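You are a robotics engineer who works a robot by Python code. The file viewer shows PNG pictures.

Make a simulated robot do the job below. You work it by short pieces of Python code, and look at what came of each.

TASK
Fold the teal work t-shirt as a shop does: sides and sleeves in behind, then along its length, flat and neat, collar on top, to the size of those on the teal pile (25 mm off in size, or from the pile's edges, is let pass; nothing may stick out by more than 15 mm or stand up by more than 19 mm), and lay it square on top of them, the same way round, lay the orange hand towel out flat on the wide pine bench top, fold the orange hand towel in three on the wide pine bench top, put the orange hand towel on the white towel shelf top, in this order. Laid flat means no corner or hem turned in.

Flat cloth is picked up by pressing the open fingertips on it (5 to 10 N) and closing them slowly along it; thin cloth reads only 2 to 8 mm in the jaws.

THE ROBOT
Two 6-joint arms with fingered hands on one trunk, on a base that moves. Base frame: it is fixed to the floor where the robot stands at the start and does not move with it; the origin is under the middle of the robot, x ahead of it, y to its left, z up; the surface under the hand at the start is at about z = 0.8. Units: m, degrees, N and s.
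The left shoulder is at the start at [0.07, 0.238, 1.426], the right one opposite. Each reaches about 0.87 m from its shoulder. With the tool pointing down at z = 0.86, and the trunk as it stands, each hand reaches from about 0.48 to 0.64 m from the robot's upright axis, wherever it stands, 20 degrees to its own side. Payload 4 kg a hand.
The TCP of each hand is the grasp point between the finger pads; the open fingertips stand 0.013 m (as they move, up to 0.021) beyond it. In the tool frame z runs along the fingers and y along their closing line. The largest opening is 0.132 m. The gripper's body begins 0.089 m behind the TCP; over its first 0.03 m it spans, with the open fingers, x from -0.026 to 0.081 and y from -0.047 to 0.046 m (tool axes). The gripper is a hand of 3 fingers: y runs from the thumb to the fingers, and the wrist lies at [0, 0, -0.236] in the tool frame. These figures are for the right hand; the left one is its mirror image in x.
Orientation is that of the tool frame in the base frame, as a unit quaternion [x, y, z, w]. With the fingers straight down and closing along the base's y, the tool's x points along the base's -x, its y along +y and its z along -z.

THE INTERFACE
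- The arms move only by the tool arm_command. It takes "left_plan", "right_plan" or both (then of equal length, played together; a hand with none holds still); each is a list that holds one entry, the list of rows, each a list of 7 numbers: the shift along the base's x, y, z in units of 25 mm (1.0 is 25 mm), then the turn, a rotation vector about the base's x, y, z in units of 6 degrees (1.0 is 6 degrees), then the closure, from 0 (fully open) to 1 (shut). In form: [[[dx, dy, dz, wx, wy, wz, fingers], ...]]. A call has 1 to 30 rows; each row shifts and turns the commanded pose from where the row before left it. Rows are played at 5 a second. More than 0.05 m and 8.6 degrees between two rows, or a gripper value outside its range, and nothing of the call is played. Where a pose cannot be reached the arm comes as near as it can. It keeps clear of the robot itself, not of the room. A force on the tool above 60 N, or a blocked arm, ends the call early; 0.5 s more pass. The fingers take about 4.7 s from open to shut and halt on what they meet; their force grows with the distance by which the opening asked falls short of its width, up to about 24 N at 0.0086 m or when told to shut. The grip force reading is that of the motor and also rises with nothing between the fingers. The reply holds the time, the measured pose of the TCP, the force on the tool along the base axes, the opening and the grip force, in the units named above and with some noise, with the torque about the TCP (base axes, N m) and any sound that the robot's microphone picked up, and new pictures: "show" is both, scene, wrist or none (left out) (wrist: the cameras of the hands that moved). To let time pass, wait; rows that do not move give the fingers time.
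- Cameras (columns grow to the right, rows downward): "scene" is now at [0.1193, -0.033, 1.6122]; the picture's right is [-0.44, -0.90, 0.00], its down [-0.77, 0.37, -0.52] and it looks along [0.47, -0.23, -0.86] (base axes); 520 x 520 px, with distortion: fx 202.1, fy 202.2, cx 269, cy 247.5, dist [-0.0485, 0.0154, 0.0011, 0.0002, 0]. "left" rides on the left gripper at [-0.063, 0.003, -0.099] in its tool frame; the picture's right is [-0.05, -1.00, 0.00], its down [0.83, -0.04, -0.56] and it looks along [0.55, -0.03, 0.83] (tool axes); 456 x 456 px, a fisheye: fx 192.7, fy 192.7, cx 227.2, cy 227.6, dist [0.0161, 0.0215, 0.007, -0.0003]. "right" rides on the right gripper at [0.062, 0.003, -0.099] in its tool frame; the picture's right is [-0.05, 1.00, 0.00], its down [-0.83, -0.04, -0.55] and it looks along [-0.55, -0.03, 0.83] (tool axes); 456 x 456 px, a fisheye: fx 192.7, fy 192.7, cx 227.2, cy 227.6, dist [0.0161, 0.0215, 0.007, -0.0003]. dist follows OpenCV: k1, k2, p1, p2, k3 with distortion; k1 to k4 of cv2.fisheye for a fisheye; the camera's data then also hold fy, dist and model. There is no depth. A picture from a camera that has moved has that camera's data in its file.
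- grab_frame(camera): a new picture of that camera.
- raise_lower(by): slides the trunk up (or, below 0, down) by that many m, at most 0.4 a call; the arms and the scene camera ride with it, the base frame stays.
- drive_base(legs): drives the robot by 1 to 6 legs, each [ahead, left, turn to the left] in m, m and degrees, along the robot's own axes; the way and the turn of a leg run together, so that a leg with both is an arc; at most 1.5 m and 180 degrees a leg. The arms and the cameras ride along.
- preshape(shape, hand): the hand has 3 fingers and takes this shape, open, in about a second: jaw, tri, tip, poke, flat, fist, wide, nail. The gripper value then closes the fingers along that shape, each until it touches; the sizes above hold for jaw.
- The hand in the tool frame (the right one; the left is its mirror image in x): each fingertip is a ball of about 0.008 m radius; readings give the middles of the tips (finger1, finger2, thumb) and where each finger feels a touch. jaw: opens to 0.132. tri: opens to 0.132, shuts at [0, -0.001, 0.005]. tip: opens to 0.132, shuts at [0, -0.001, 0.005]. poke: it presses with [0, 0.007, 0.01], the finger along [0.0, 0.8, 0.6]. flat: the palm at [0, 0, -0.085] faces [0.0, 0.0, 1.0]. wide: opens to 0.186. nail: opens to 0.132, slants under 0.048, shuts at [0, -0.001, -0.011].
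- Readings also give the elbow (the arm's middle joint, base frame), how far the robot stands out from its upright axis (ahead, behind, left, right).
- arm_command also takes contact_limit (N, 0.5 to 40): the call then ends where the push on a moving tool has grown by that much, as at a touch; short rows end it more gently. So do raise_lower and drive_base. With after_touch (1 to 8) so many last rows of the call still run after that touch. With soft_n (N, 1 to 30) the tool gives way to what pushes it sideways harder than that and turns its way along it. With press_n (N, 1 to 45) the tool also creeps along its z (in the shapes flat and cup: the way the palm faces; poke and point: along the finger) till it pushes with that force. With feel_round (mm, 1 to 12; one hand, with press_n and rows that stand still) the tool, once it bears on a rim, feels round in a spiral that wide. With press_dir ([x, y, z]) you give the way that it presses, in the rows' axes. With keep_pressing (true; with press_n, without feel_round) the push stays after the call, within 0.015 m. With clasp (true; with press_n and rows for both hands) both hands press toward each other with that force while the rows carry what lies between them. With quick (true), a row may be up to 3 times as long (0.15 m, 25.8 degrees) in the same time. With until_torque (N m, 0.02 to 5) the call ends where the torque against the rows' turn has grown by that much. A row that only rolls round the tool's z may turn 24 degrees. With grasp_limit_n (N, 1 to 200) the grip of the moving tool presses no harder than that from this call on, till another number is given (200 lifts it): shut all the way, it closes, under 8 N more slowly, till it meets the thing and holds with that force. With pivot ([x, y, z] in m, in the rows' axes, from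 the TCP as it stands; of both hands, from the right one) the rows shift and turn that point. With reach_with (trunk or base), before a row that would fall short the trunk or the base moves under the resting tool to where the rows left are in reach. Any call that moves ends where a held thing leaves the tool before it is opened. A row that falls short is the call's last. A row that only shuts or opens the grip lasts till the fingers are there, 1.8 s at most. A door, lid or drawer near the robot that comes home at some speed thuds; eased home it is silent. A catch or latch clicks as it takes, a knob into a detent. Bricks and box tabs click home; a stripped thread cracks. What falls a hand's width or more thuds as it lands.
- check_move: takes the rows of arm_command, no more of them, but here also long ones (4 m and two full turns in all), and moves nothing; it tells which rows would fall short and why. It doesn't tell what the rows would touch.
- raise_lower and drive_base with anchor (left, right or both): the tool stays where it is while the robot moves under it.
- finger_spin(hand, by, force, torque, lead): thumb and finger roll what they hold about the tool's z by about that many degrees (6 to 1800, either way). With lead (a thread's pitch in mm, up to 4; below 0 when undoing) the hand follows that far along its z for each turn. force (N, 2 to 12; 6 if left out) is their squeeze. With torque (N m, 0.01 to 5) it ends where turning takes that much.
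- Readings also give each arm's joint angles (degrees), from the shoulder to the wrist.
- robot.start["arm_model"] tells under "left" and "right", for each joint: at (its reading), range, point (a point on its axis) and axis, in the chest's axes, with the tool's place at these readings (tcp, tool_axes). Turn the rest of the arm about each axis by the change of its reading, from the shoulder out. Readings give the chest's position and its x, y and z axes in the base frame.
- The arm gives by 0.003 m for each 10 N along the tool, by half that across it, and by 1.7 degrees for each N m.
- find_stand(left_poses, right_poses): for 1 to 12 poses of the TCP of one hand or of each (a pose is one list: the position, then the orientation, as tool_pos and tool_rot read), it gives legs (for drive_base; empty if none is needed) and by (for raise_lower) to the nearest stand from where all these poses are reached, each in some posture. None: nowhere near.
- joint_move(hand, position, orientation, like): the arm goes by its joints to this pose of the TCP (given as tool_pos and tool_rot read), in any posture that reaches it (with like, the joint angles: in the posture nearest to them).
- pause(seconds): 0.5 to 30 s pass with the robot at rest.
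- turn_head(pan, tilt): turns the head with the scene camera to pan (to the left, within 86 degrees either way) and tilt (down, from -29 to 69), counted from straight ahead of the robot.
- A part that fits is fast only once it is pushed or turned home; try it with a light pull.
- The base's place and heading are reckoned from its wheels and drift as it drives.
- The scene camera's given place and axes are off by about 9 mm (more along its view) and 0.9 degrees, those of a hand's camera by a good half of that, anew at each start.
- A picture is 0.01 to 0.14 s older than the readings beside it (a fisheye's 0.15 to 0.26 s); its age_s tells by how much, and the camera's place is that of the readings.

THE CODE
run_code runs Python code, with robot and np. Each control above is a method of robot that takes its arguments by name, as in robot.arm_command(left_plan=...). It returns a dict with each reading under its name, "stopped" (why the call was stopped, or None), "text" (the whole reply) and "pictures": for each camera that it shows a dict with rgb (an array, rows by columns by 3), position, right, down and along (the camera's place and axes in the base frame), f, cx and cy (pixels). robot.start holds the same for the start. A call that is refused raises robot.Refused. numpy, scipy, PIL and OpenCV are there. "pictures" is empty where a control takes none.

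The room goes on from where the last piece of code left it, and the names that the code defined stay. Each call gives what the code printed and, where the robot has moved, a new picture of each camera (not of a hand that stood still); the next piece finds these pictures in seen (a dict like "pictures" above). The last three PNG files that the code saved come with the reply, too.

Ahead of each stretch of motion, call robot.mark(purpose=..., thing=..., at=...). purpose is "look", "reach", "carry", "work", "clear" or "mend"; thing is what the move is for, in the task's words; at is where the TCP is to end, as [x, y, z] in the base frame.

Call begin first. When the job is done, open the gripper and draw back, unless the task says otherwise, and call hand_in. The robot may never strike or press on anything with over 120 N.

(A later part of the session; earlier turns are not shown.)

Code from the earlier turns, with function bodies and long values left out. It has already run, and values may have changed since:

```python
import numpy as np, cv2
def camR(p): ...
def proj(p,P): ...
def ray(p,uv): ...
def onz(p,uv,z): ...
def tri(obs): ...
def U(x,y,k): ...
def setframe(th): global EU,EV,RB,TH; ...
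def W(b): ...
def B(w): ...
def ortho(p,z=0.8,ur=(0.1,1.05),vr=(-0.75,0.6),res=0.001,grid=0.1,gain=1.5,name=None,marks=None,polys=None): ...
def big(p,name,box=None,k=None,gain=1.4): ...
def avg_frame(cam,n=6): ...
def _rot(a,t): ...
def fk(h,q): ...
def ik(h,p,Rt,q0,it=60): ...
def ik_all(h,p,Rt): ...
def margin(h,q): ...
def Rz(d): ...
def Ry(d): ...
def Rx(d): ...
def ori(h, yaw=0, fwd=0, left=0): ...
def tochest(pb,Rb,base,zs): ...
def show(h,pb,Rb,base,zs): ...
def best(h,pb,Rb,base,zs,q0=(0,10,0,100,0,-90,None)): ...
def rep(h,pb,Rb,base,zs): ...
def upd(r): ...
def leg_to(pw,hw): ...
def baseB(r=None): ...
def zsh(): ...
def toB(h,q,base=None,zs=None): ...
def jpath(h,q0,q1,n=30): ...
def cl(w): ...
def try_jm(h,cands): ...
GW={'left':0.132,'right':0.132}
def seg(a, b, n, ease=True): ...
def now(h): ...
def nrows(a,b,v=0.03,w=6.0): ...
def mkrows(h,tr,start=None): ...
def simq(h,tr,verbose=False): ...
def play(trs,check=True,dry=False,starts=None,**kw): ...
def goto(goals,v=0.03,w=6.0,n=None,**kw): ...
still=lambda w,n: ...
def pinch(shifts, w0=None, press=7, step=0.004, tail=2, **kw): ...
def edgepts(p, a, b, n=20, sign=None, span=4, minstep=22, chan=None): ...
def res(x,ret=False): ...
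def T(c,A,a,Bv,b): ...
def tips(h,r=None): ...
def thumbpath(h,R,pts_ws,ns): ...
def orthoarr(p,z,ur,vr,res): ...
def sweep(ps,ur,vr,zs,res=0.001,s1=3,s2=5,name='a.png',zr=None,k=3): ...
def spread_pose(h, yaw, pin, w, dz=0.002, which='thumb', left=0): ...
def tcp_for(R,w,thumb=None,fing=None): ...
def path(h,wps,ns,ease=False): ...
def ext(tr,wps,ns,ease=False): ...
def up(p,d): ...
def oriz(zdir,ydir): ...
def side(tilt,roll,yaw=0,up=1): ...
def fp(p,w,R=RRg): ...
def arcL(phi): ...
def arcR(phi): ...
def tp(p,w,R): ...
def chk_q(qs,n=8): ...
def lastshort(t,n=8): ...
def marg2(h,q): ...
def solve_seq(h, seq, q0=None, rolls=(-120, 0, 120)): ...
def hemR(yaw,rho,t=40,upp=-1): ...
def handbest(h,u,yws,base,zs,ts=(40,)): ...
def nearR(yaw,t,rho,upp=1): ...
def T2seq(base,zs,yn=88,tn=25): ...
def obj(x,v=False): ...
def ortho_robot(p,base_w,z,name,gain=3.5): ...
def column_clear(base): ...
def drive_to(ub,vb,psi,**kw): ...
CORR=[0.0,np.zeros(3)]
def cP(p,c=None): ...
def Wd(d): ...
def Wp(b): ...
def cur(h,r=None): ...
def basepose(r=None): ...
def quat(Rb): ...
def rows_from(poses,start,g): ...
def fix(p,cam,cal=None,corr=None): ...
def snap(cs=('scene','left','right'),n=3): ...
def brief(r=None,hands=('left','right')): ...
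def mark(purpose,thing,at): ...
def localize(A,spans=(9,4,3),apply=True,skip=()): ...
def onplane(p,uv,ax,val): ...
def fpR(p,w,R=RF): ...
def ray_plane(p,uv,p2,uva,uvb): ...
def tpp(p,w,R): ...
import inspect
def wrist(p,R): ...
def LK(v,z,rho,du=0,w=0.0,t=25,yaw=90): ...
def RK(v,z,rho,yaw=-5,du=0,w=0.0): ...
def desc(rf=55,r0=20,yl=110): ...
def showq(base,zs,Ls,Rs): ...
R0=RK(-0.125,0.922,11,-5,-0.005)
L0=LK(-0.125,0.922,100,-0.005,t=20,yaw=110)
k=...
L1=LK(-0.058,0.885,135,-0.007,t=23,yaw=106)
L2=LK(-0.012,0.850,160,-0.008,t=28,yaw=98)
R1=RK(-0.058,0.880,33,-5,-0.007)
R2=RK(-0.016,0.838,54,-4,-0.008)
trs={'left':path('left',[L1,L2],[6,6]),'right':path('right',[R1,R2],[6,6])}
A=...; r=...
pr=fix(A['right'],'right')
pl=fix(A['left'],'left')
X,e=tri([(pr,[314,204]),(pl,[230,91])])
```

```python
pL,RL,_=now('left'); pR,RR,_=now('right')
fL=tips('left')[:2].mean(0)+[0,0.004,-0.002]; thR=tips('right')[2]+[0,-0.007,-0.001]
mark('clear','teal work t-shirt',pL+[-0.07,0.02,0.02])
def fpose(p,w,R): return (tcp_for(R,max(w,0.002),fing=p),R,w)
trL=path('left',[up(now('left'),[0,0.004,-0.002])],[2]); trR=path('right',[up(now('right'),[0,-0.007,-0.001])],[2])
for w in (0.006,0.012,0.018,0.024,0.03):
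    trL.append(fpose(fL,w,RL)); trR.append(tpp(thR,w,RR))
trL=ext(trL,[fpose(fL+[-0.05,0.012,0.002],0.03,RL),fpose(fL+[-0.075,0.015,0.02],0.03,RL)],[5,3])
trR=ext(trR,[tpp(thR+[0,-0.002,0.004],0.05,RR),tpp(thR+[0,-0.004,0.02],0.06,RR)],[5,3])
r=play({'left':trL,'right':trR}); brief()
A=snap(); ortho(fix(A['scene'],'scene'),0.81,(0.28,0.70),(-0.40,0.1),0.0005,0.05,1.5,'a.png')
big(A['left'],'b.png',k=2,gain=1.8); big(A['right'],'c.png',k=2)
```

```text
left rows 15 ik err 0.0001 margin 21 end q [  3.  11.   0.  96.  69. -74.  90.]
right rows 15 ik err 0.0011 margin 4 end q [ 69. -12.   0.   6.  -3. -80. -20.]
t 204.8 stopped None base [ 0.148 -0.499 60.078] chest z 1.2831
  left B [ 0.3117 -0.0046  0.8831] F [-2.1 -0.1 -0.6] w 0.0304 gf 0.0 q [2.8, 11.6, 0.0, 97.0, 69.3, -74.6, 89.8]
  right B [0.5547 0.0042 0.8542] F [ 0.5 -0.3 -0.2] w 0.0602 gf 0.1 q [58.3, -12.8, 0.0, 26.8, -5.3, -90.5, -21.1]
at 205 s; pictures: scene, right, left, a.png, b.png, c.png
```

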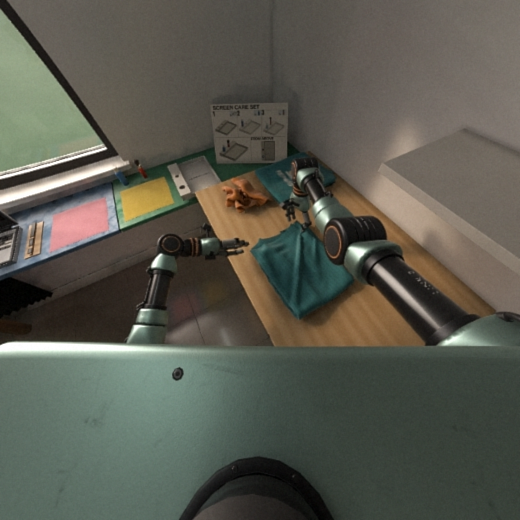

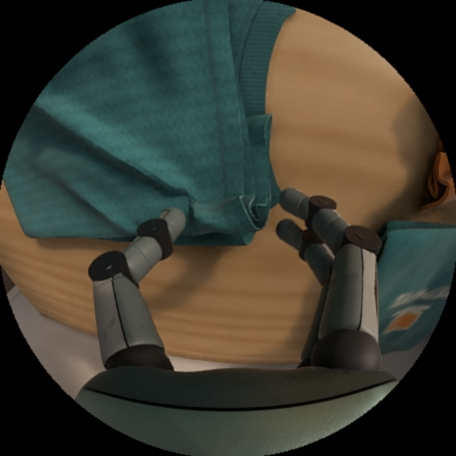

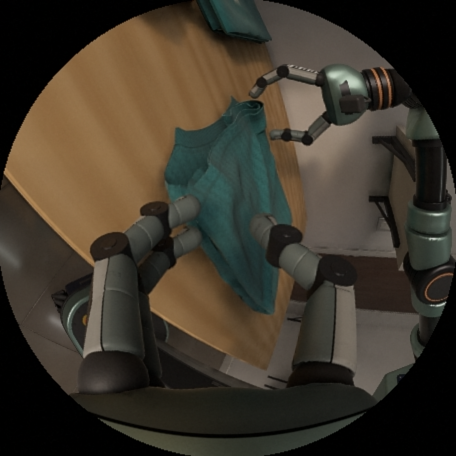

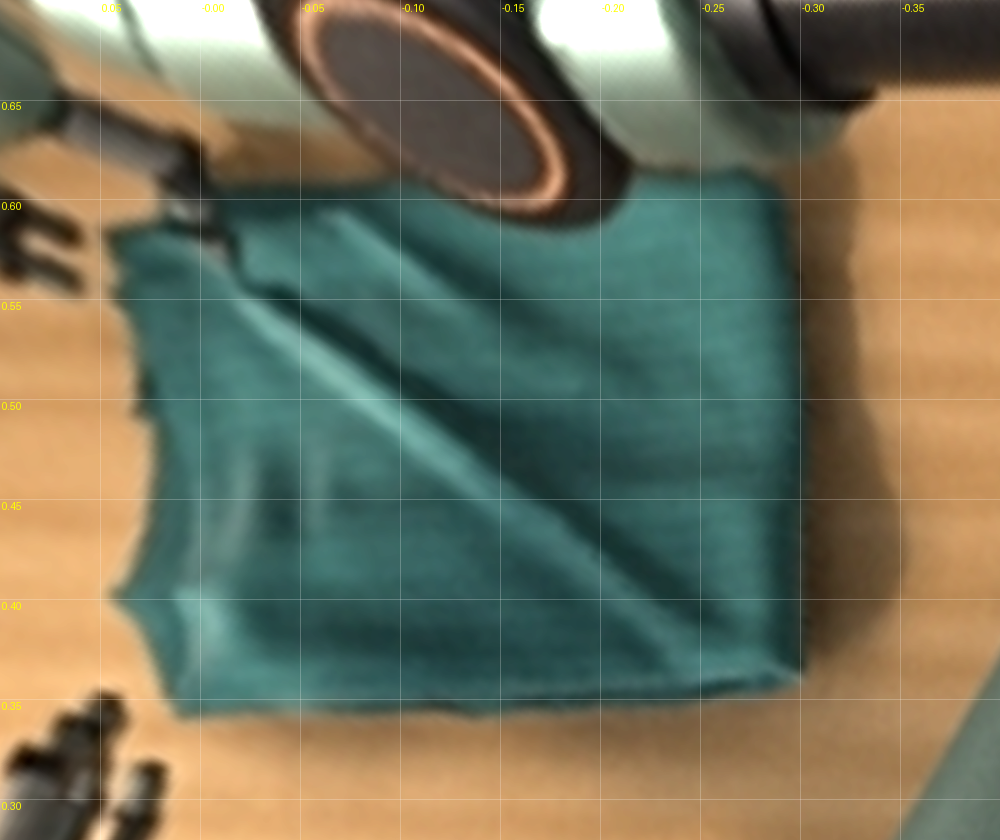

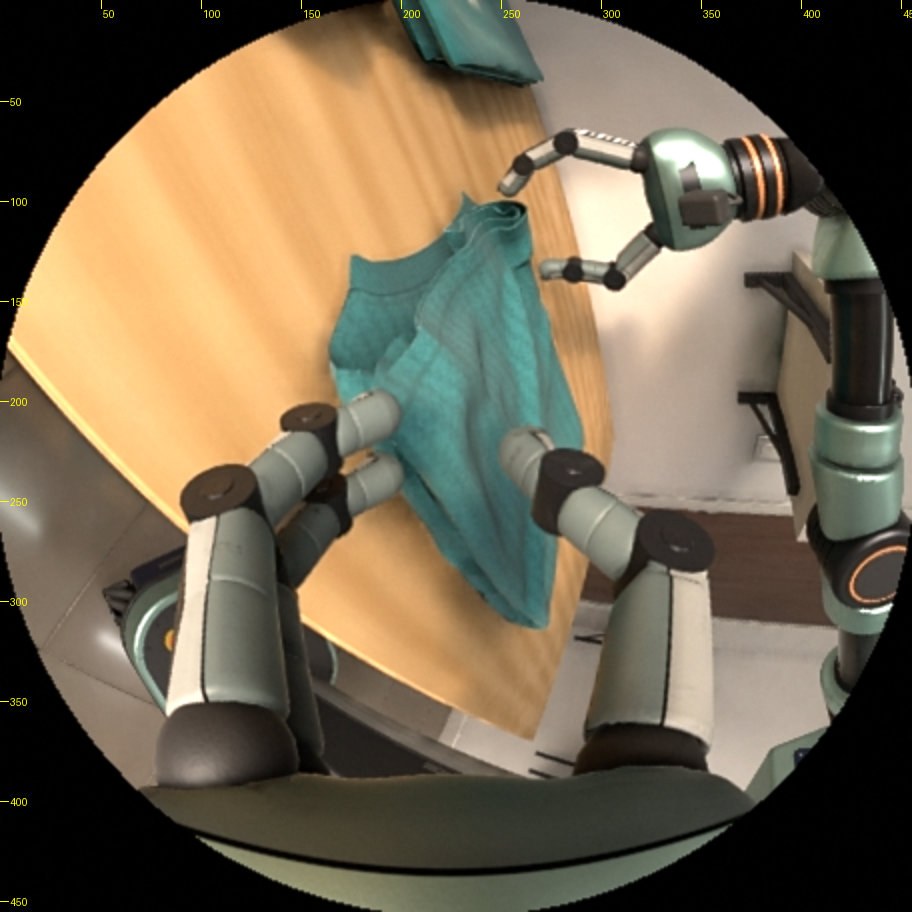

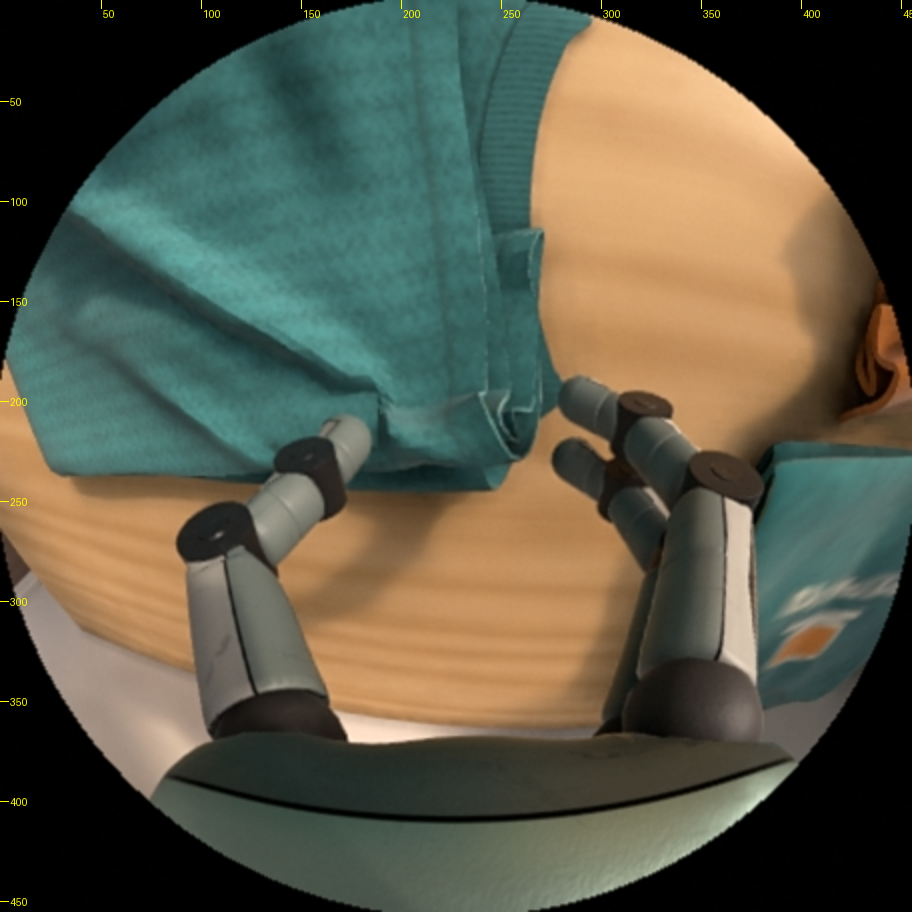

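```python
A=snap(n=5); A_rel=A
big(A['left'],'b.png',box=(190,70,310,200),k=8,gain=1.9); big(A['right'],'c.png',box=(160,100,310,260),k=7,gain=1.6)
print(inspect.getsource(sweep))
H,cf=sweep([fix(A[c],c) for c in A],(0.32,0.64),(-0.34,0.07),np.arange(0.798,0.856,0.002),name='a.png')
```

```text
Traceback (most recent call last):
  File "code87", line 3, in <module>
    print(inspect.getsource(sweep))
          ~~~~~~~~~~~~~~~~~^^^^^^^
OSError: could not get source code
at 205 s; pictures: b.png, c.png
```

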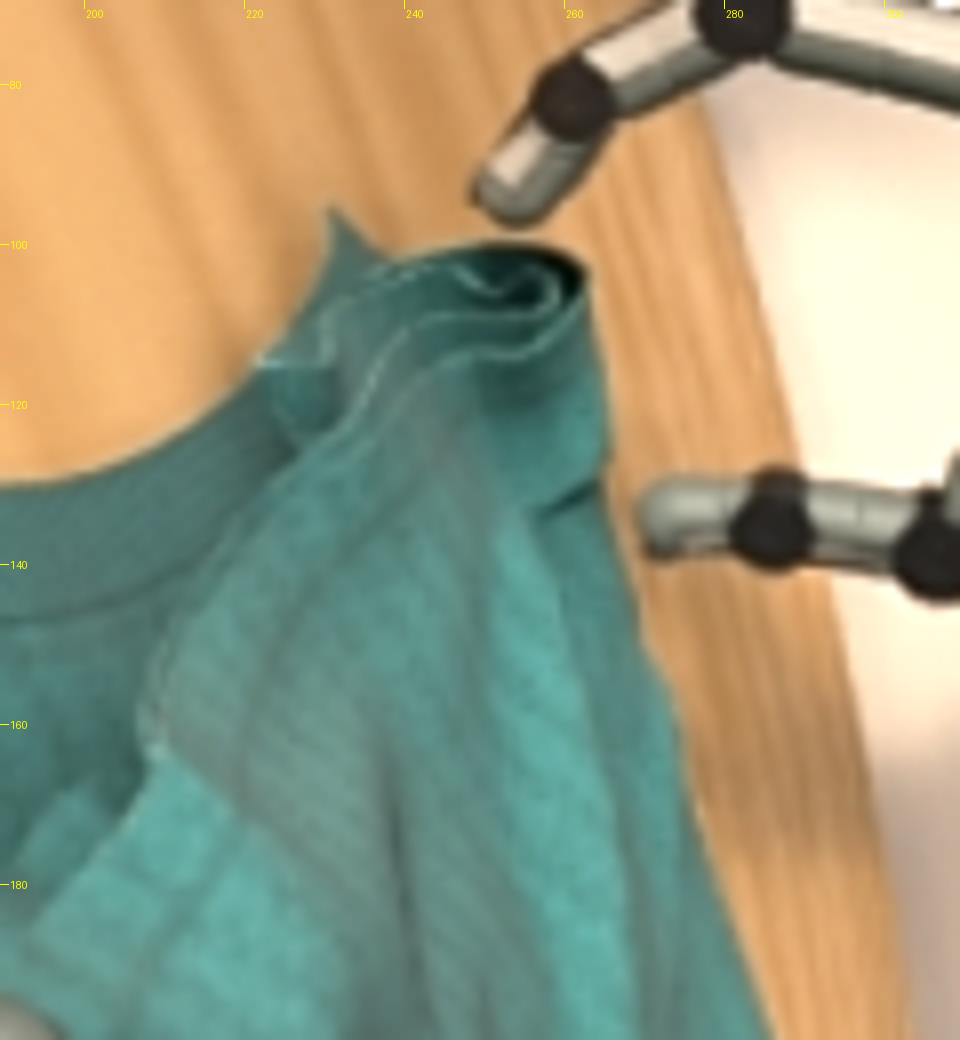

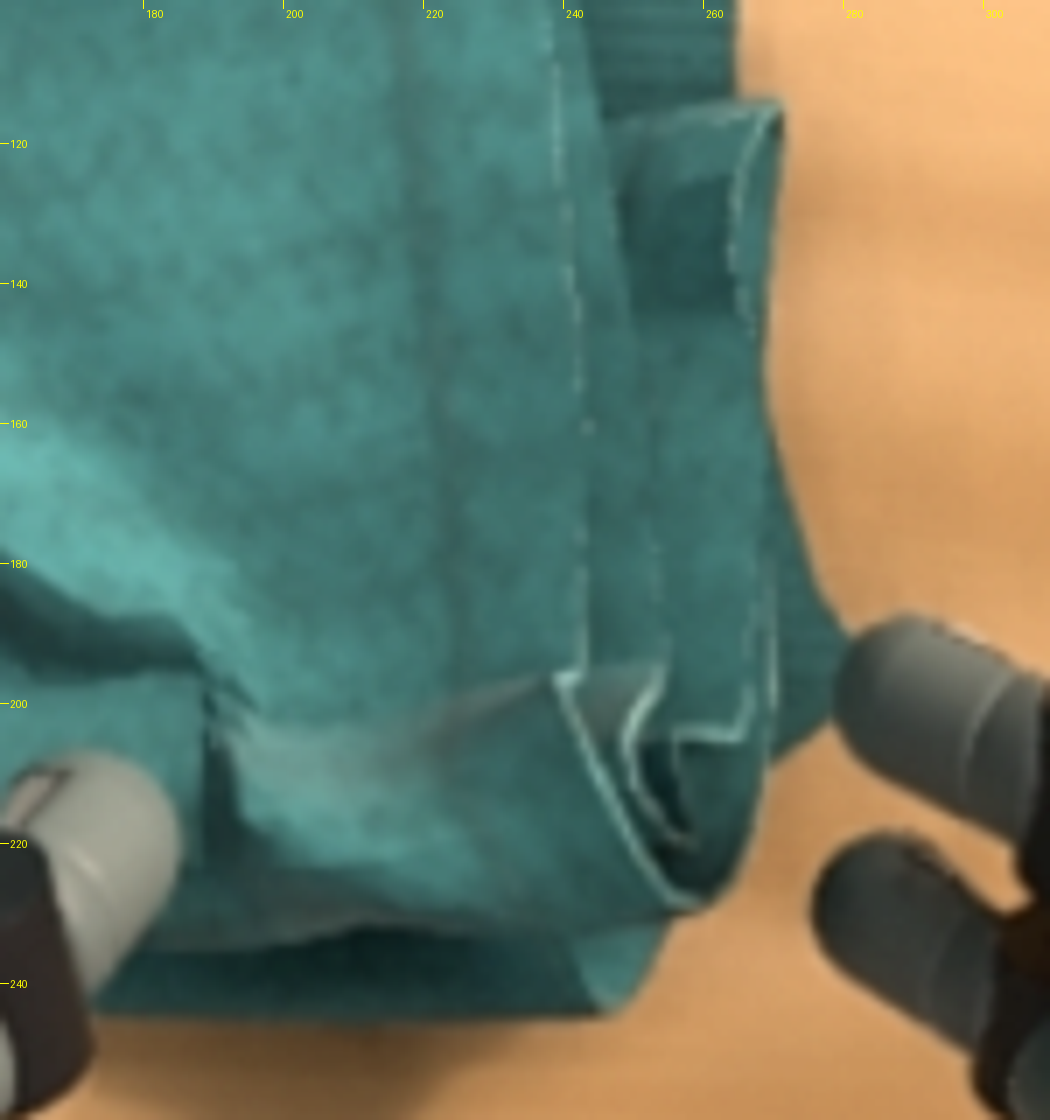

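```python
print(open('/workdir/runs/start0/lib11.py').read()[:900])
pr=fix(A['right'],'right'); pl=fix(A['left'],'left'); ps=fix(A['scene'],'scene')
def T2(a,b,p1=None,p2=None):
    X,e=tri([(p1 or pr,a),(p2 or pl,b)]); return B(X),round(e[0]*1000,1)
print('flap corner',T2([270.5,115],[222,115]))
print('curl tip',T2([257,228],[262.5,105]))
print('top layer bend',T2([240,197],[256,113]))
print('pinch mark',T2([189,198],[257,134]))
print('far shoulder',B(onz(pr,[247,244],0.805)))
print('hem mid',B(onz(pr,[228,10],0.815)),B(onz(pr,[240,130],0.815)))
print(tips('right'))
H,cf=sweep([pl,pr,ps],(0.32,0.64),(-0.34,0.07),np.arange(0.798,0.856,0.002),name='a.png')
```

```text
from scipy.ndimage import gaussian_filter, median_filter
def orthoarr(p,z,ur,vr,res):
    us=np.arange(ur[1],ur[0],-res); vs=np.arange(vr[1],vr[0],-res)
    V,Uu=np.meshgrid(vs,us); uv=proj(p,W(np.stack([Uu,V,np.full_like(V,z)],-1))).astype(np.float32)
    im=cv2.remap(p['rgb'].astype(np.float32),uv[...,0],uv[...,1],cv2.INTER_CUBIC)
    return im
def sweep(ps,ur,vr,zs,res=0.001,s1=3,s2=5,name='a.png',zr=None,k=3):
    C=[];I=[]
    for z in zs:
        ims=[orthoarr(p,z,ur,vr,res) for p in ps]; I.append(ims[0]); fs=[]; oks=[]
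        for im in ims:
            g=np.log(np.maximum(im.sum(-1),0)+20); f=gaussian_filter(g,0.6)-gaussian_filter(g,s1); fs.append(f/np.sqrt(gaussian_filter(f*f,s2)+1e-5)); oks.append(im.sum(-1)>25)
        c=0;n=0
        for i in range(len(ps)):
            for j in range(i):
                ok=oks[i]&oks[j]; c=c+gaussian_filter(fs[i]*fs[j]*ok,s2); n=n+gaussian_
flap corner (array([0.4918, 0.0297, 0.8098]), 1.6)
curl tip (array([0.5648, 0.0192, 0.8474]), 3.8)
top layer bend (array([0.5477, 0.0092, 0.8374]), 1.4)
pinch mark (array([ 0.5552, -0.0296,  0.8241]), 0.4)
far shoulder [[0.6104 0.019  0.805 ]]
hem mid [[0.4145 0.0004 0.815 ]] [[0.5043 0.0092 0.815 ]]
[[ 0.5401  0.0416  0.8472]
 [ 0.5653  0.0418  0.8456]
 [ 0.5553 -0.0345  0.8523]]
at 205 s; pictures: a.png
```

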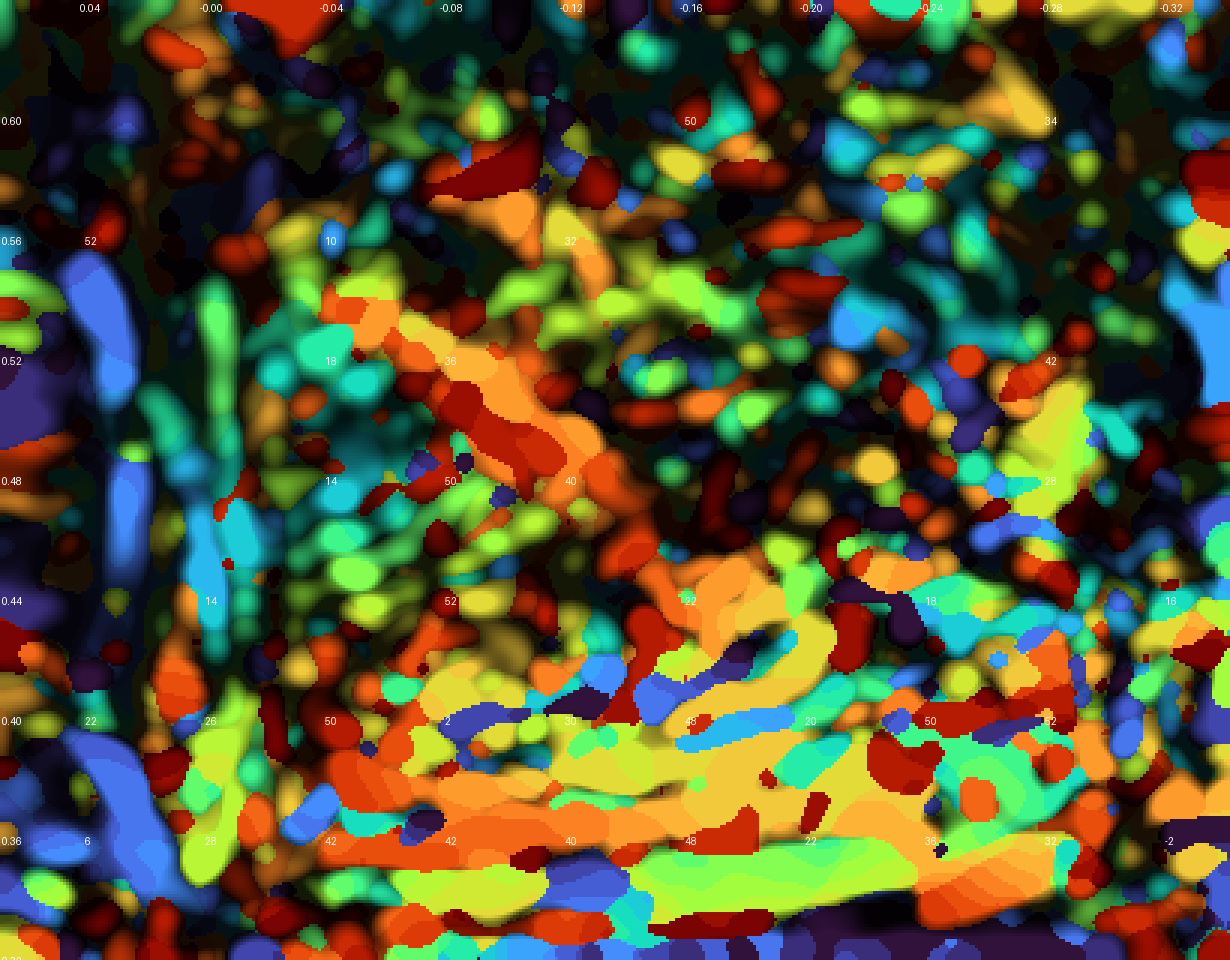

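```python
def RT(u,v,ztip,rho=46,yaw=-3,w=0.02):
    R=hemR(yaw,rho,40,1); return (np.array([u,v,ztip])-R@np.array([0,0,0.005]),R,w)
wps=[RT(0.53,-0.002,0.862,50,-5,0.04),RT(0.513,-0.002,0.841,48,-5),RT(0.556,-0.006,0.838,46,-4),RT(0.585,-0.012,0.827,46,-1)]
tr=path('right',wps,[4,4,5,5])
simq('right',tr,True); play({'right':tr},dry=True)
```

```text
[0.549 0.003 0.857] [ 56. -13.   0.  31.  -5. -92. -21.] 0.0
[0.543 0.001 0.861] [ 53. -14.   0.  37.  -6. -94. -22.] 0.0
[ 0.536 -0.     0.864] [ 50. -14.   0.  43.  -6. -96. -22.] 0.0
[ 0.53  -0.002  0.867] [ 48. -15.   0.  47.  -6. -98. -23.] 0.0
[ 0.526 -0.002  0.862] [ 47. -15.   0.  48.  -6. -97. -23.] 0.0001
[ 0.522 -0.002  0.856] [ 46. -15.   0.  49.  -7. -96. -23.] 0.0001
[ 0.518 -0.002  0.851] [ 45. -16.   0.  50.  -7. -95. -23.] 0.0001
[ 0.513 -0.002  0.846] [ 44. -16.   0.  50.  -7. -95. -23.] 0.0001
[ 0.522 -0.003  0.845] [ 44. -15.   0.  50.  -7. -94. -23.] 0.0001
[ 0.531 -0.004  0.845] [ 44. -14.   0.  50.  -6. -94. -23.] 0.0001
[ 0.539 -0.005  0.844] [ 44. -13.   0.  50.  -5. -93. -24.] 0.0001
[ 0.548 -0.006  0.844] [ 44. -13.   0.  50.  -5. -93. -24.] 0.0001
[ 0.556 -0.006  0.843] [ 44. -12.   0.  50.  -4. -92. -25.] 0.0001
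[ 0.562 -0.008  0.841] [ 44. -11.   0.  50.  -4. -92. -25.] 0.0001
[ 0.568 -0.009  0.839] [ 45. -11.   0.  49.  -4. -91. -25.] 0.0001
[ 0.574 -0.01   0.836] [ 45. -10.   0.  49.  -4. -91. -24.] 0.0001
[ 0.579 -0.011  0.834] [ 45. -10.   0.  48.  -4. -90. -24.] 0.0001
[ 0.585 -0.012  0.832] [ 45.  -9.   0.  48.  -4. -90. -24.] 0.0001
right rows 18 ik err 0.0001 margin 7 end q [ 45.  -9.   0.  48.  -4. -90. -24.]
at 205 s; pictures: scene
```

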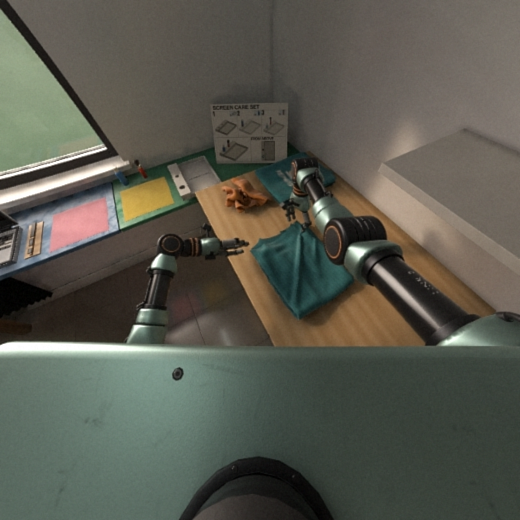

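```python
mark('work','teal work t-shirt',wps[-1][0])
r=play({'right':tr},check=False); brief()
A=snap(); big(A['left'],'b.png',box=(170,50,330,220),k=6,gain=1.9); big(A['right'],'c.png',k=2,gain=1.6)
```

```text
t 208.9 stopped None base [ 0.148 -0.499 60.078] chest z 1.2831
  left B [ 0.3118 -0.0046  0.8831] F [-2.1  0.  -0.5] w 0.0304 gf 0.0 q [2.8, 11.6, 0.0, 97.0, 69.3, -74.6, 89.8]
  right B [ 0.5849 -0.0131  0.8324] F [ 0.5  0.  -0.3] w 0.0198 gf 0.0 q [43.9, -9.6, 0.0, 50.0, -4.3, -90.9, -24.6]
at 209 s; pictures: scene, right, b.png, c.png
```

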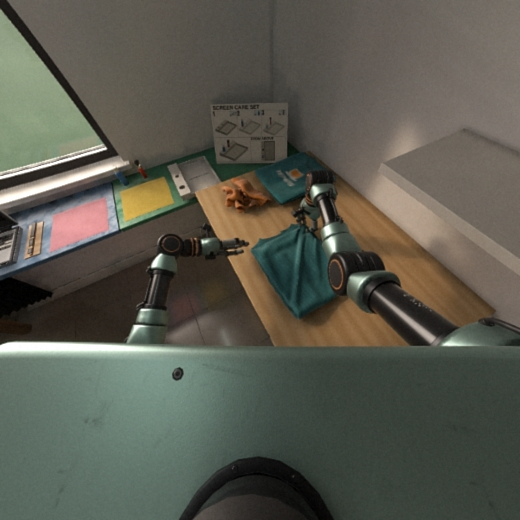

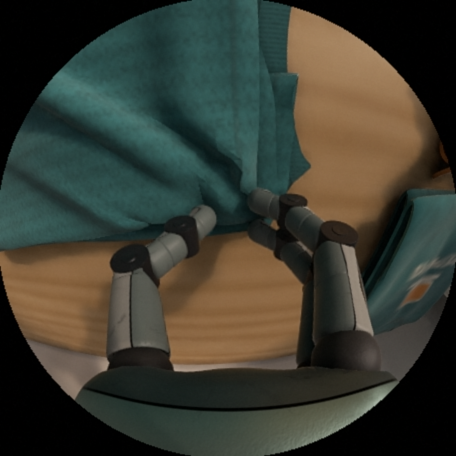

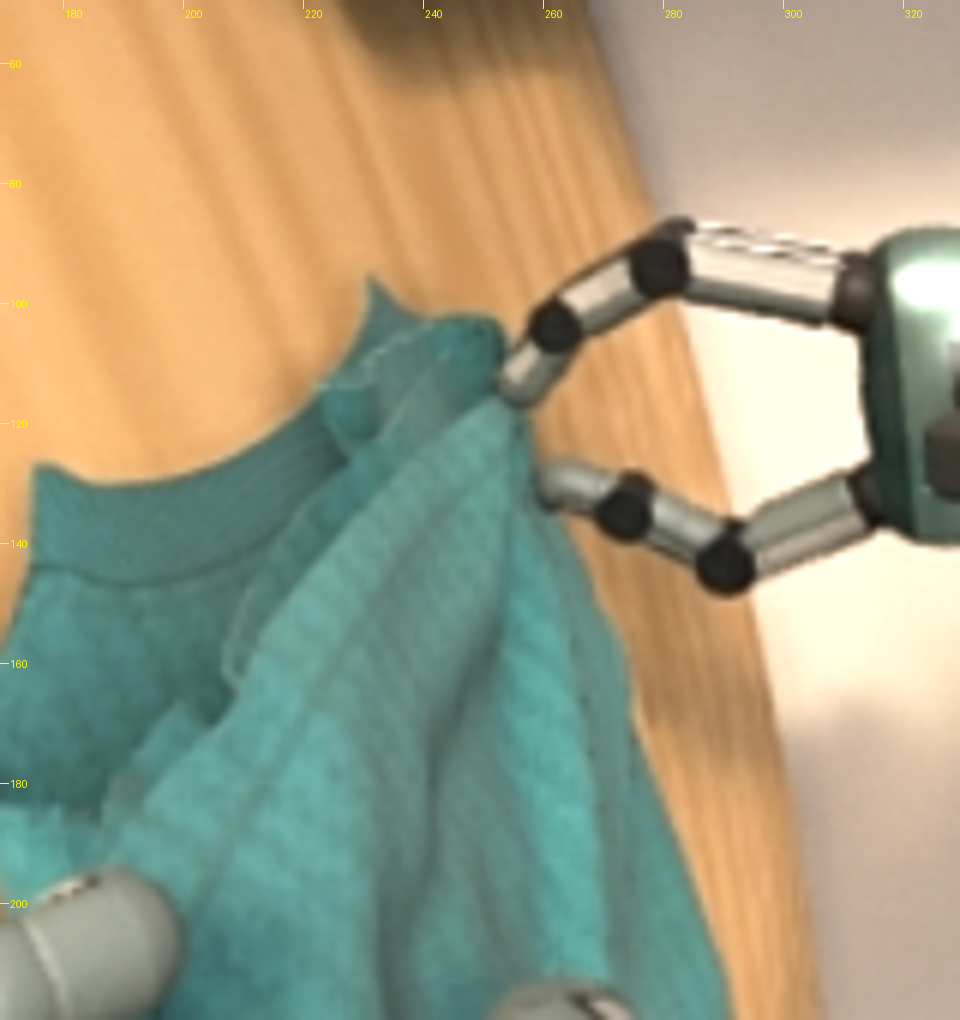

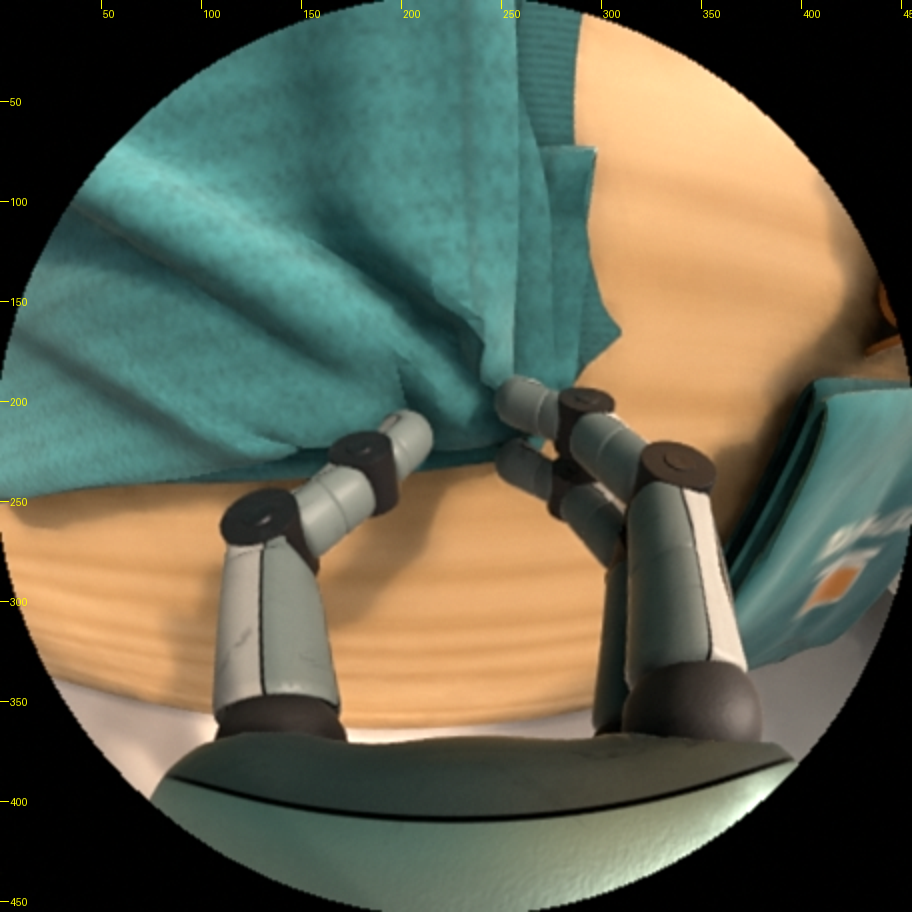

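```python
def press(hs,n=4,N=5,d=0.0,**kw):
    plans={h+'_plan':[[[0,0,(-d/0.025 if i==0 else 0),0,0,0,cl(GW[h])] for i in range(n)]] for h in hs}
    return upd(robot.arm_command(**plans,press_n=N,**kw))
r=press(['right'],5,6,0.005); brief(hands=('right',)); print(tips('right'))
A=snap(('left','right')); big(A['left'],'a.png',box=(170,50,330,220),k=6,gain=1.9)
p,R,w=now('right')
r=goto({'right':RT(0.585,-0.03,0.865,46,-1,0.03)},n=4,check=False)
A=snap(); big(A['left'],'b.png',box=(150,50,330,330),k=4,gain=1.9); big(A['right'],'c.png',k=2,gain=1.6)
```

```text
t 210.0 stopped None base [ 0.148 -0.499 60.078] chest z 1.2832
  right B [ 0.5845 -0.0125  0.8229] F [ 0.1 -1.4  5. ] w 0.0205 gf 0.0 q [44.5, -9.5, 0.0, 47.1, -4.2, -88.8, -24.4]
[[ 0.5713  0.0055  0.8194]
 [ 0.5955  0.0065  0.8193]
 [ 0.5839 -0.0312  0.8179]]
at 212 s; pictures: scene, right, a.png, b.png, c.png
```

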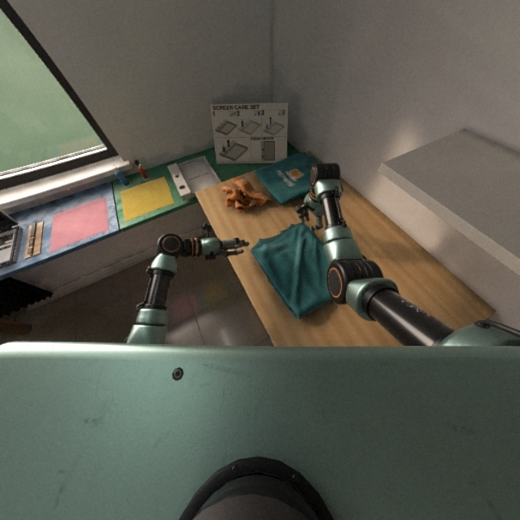

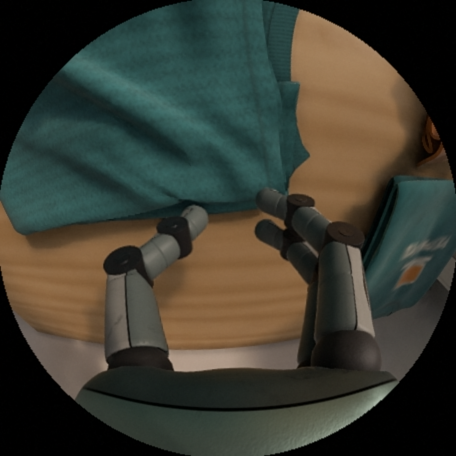

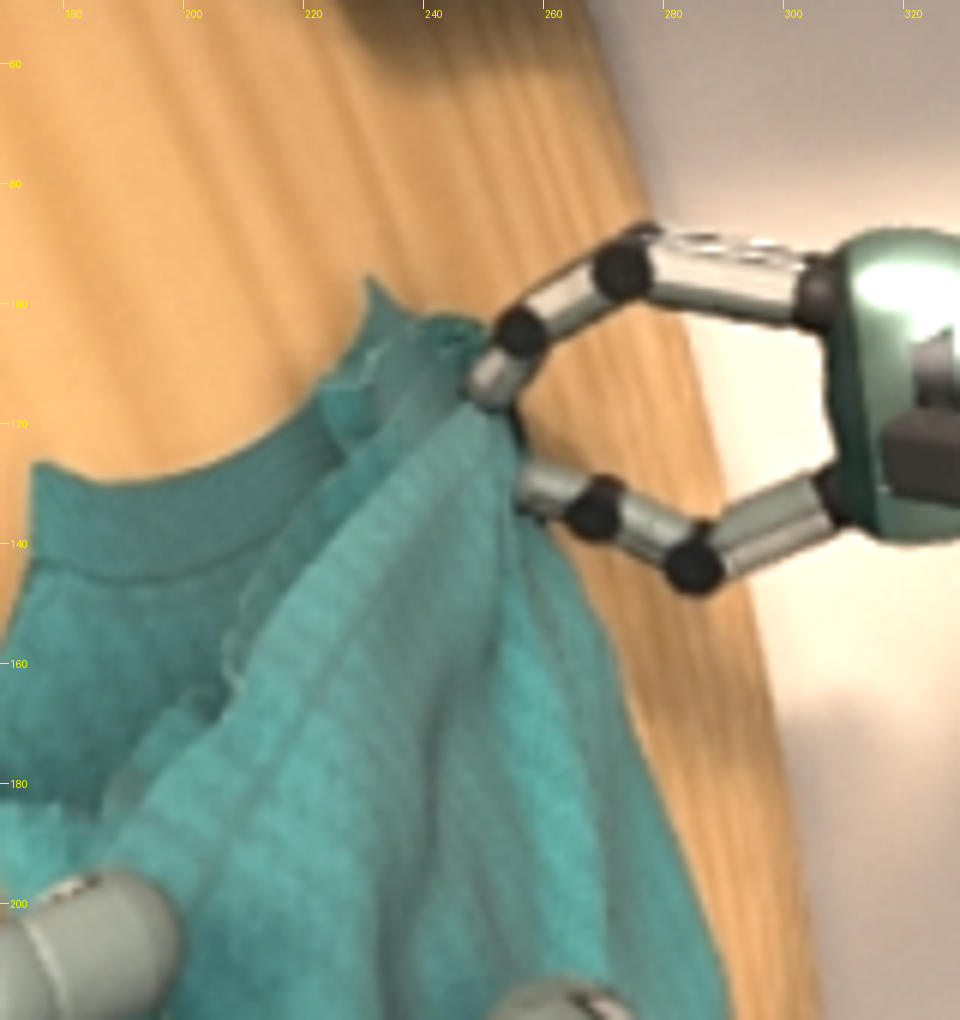

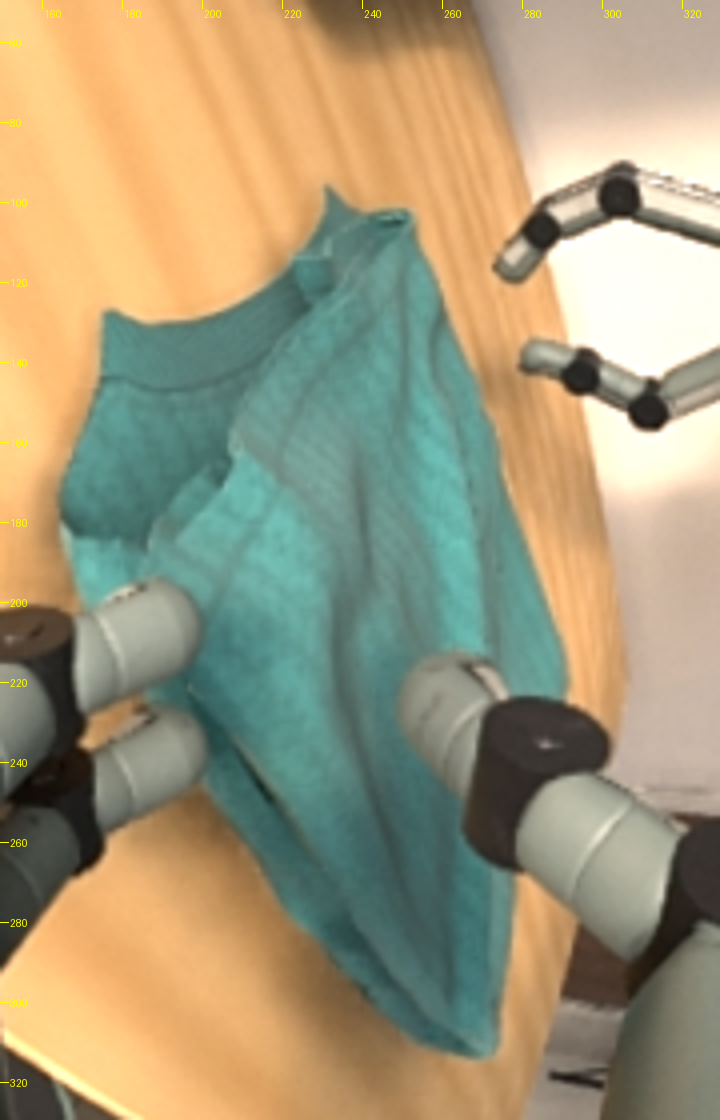

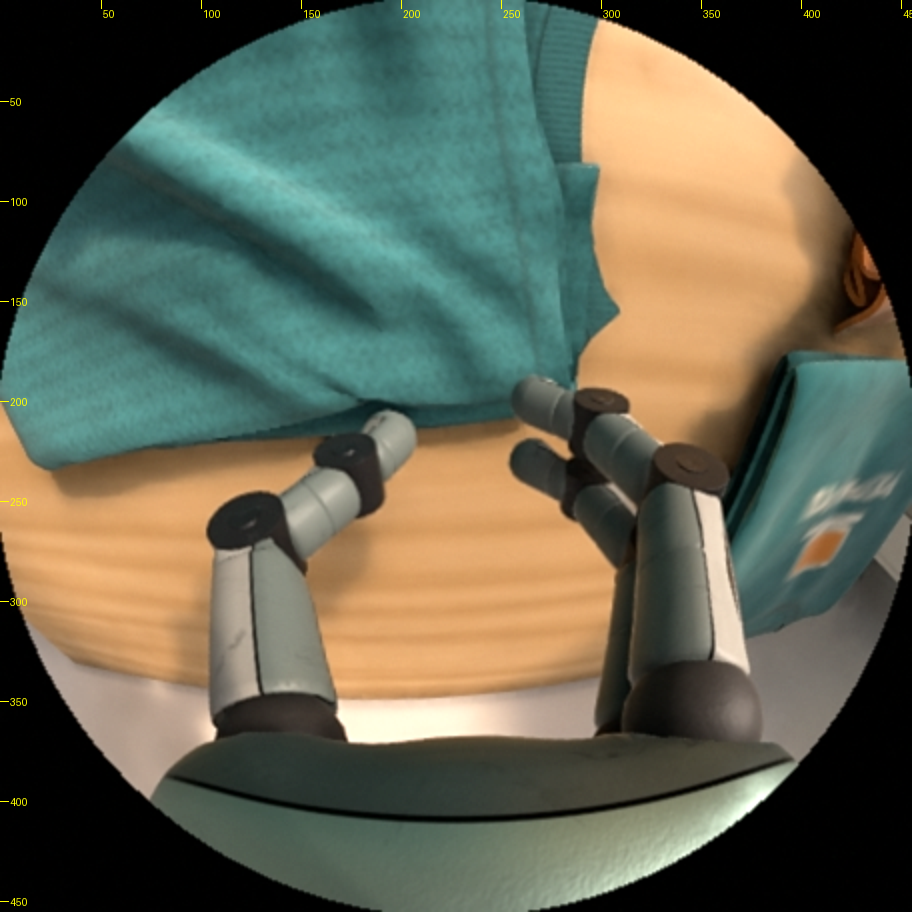

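```python
A=snap(n=5); A_2=A
pr=fix(A['right'],'right'); pl=fix(A['left'],'left'); ps=fix(A['scene'],'scene')
ortho(ps,0.82,(0.28,0.70),(-0.40,0.1),0.0005,0.05,1.5,'a.png')
ortho(pr,0.82,(0.28,0.70),(-0.40,0.1),0.0005,0.05,1.6,'b.png')
big(A['scene'],'c.png',box=(235,205,365,325),k=8,gain=1.7);
```

```text
at 212 s; pictures: a.png, b.png, c.png
```

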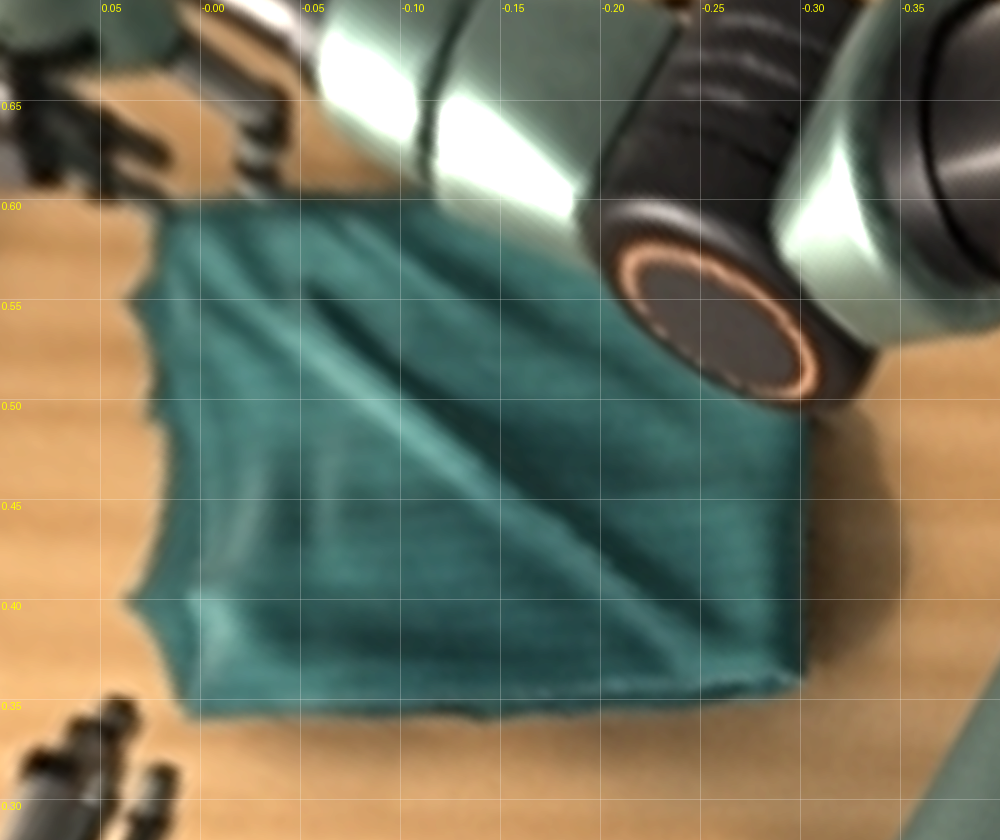

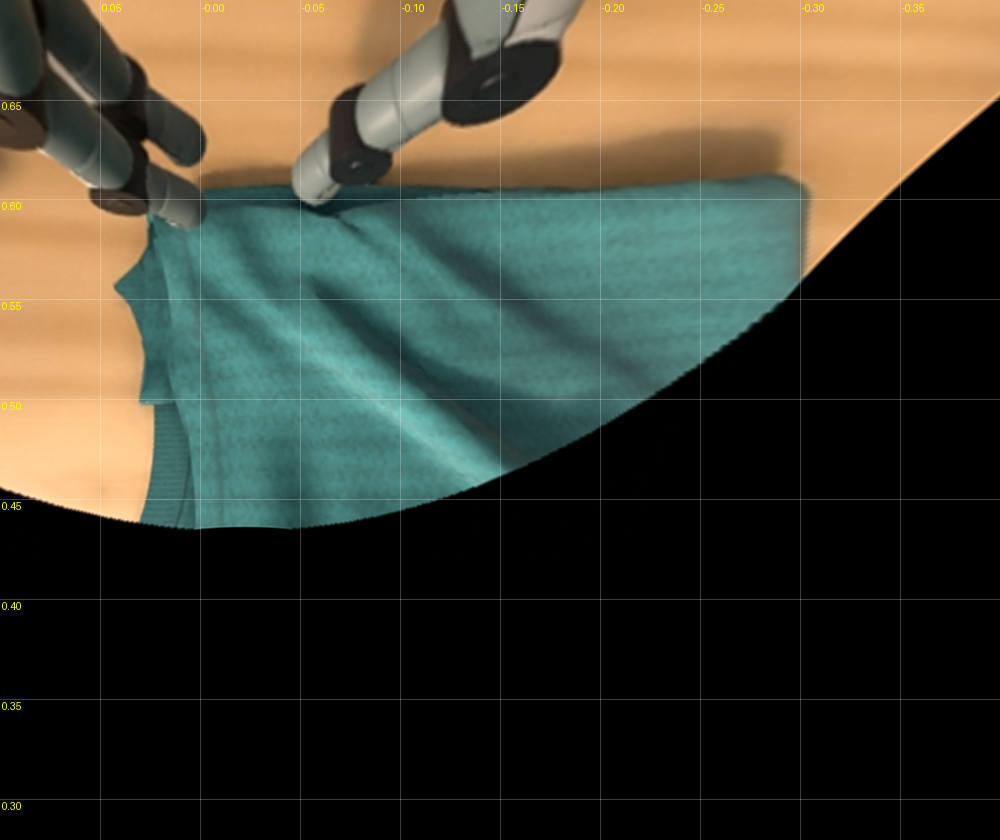

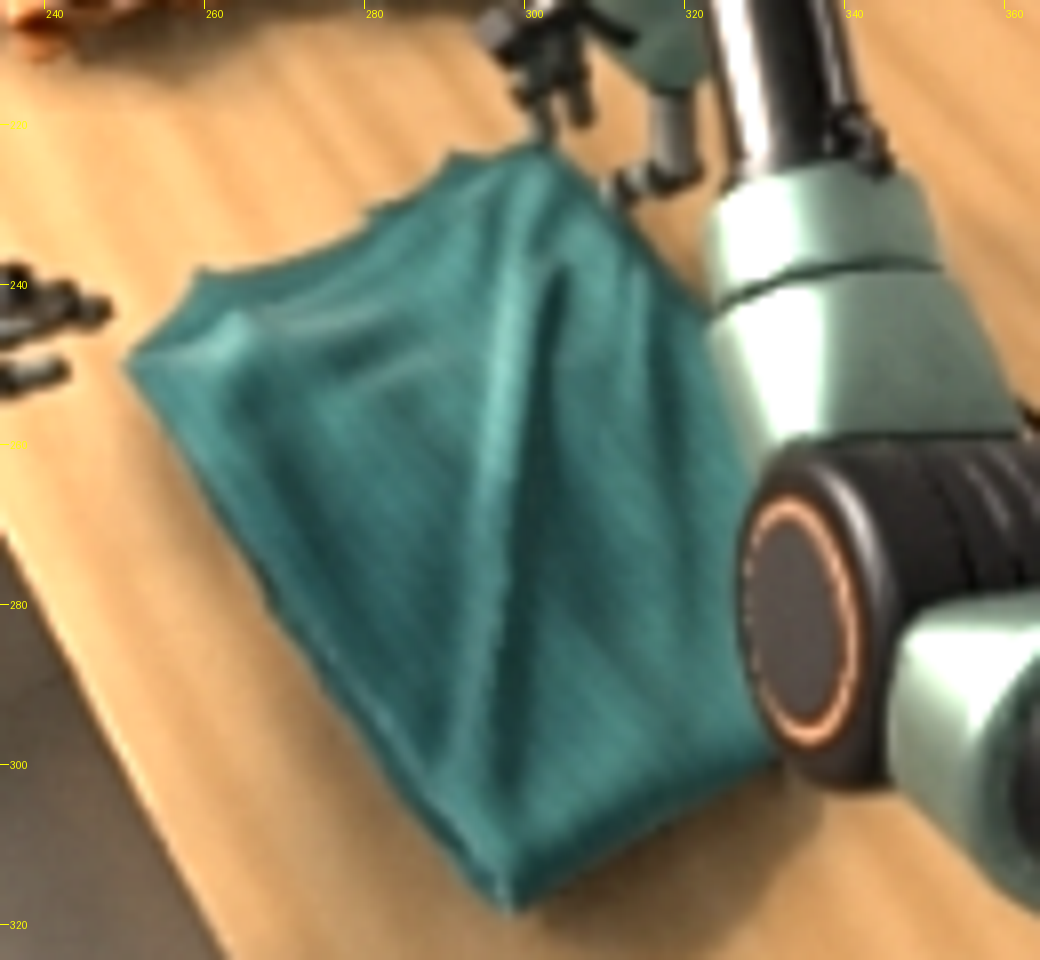

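```python
def VP(u,v,z,yaw,w=0.132,h='right',fwd=0,left=0): return (np.array([u,v,z]),ori(h,yaw,fwd,left),w)
K=[VP(0.478,-0.13,0.92,37),VP(0.478,-0.135,0.81,37),VP(0.44,-0.135,0.81,82),VP(0.385,-0.135,0.81,127)]
K2=[VP(0.48,-0.295,0.82,90),VP(0.355,-0.1,0.82,0),VP(0.355,-0.22,0.82,0),VP(0.60,-0.1,0.82,0),VP(0.60,-0.22,0.82,0)]
res_=[]
for psi in (35,45,52,60):
  for ub in (-0.15,-0.1,-0.05,0,0.05):
    for vb in (-0.45,-0.4,-0.35,-0.3,-0.25):
      for zs in (1.283,1.38):
        base=(ub,vb,psi)
        m,_=solve_seq('right',[k[:2]+(base,zs) for k in K],q0=[40,0,0,60,0,-90,-80])
        if m<0: continue
        m2=[round(solve_seq('right',[k[:2]+(base,zs)],q0=[40,0,0,60,0,-90,-80])[0]) for k in K2]
        res_.append((round(min(m,min(m2)+5)),round(m),m2,base,zs))
res_.sort(reverse=True); print(*res_[:12],sep='\n')
```

```text
(15, 20, [10, 23, 31, 36, 28], (-0.1, -0.25, 60), 1.38)
(15, 19, [10, 22, 25, 32, 26], (-0.05, -0.25, 60), 1.38)
(15, 15, [14, 22, 21, 30, 26], (0, -0.25, 60), 1.38)
(14, 14, [21, 21, 30, 24, 34], (-0.1, -0.3, 60), 1.38)
(11, 11, [22, 20, 27, 32, 34], (-0.05, -0.3, 60), 1.38)
(8, 8, [33, 19, 23, 33, 33], (-0.05, -0.35, 60), 1.38)
(8, 8, [30, 9, 20, 10, 32], (-0.05, -0.4, 60), 1.38)
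(8, 8, [27, 20, 28, 24, 35], (-0.1, -0.25, 52), 1.38)
(8, 8, [27, 19, 26, 31, 33], (-0.05, -0.25, 52), 1.38)
(7, 7, [26, 6, 24, 28, 34], (0, -0.3, 60), 1.38)
(6, 6, [34, 3, 22, 33, 31], (-0.05, -0.3, 52), 1.38)
(1, 1, [11, 7, 16, -1, 25], (-0.15, -0.35, 60), 1.283)
at 212 s; pictures: none, as the robot has not moved
```

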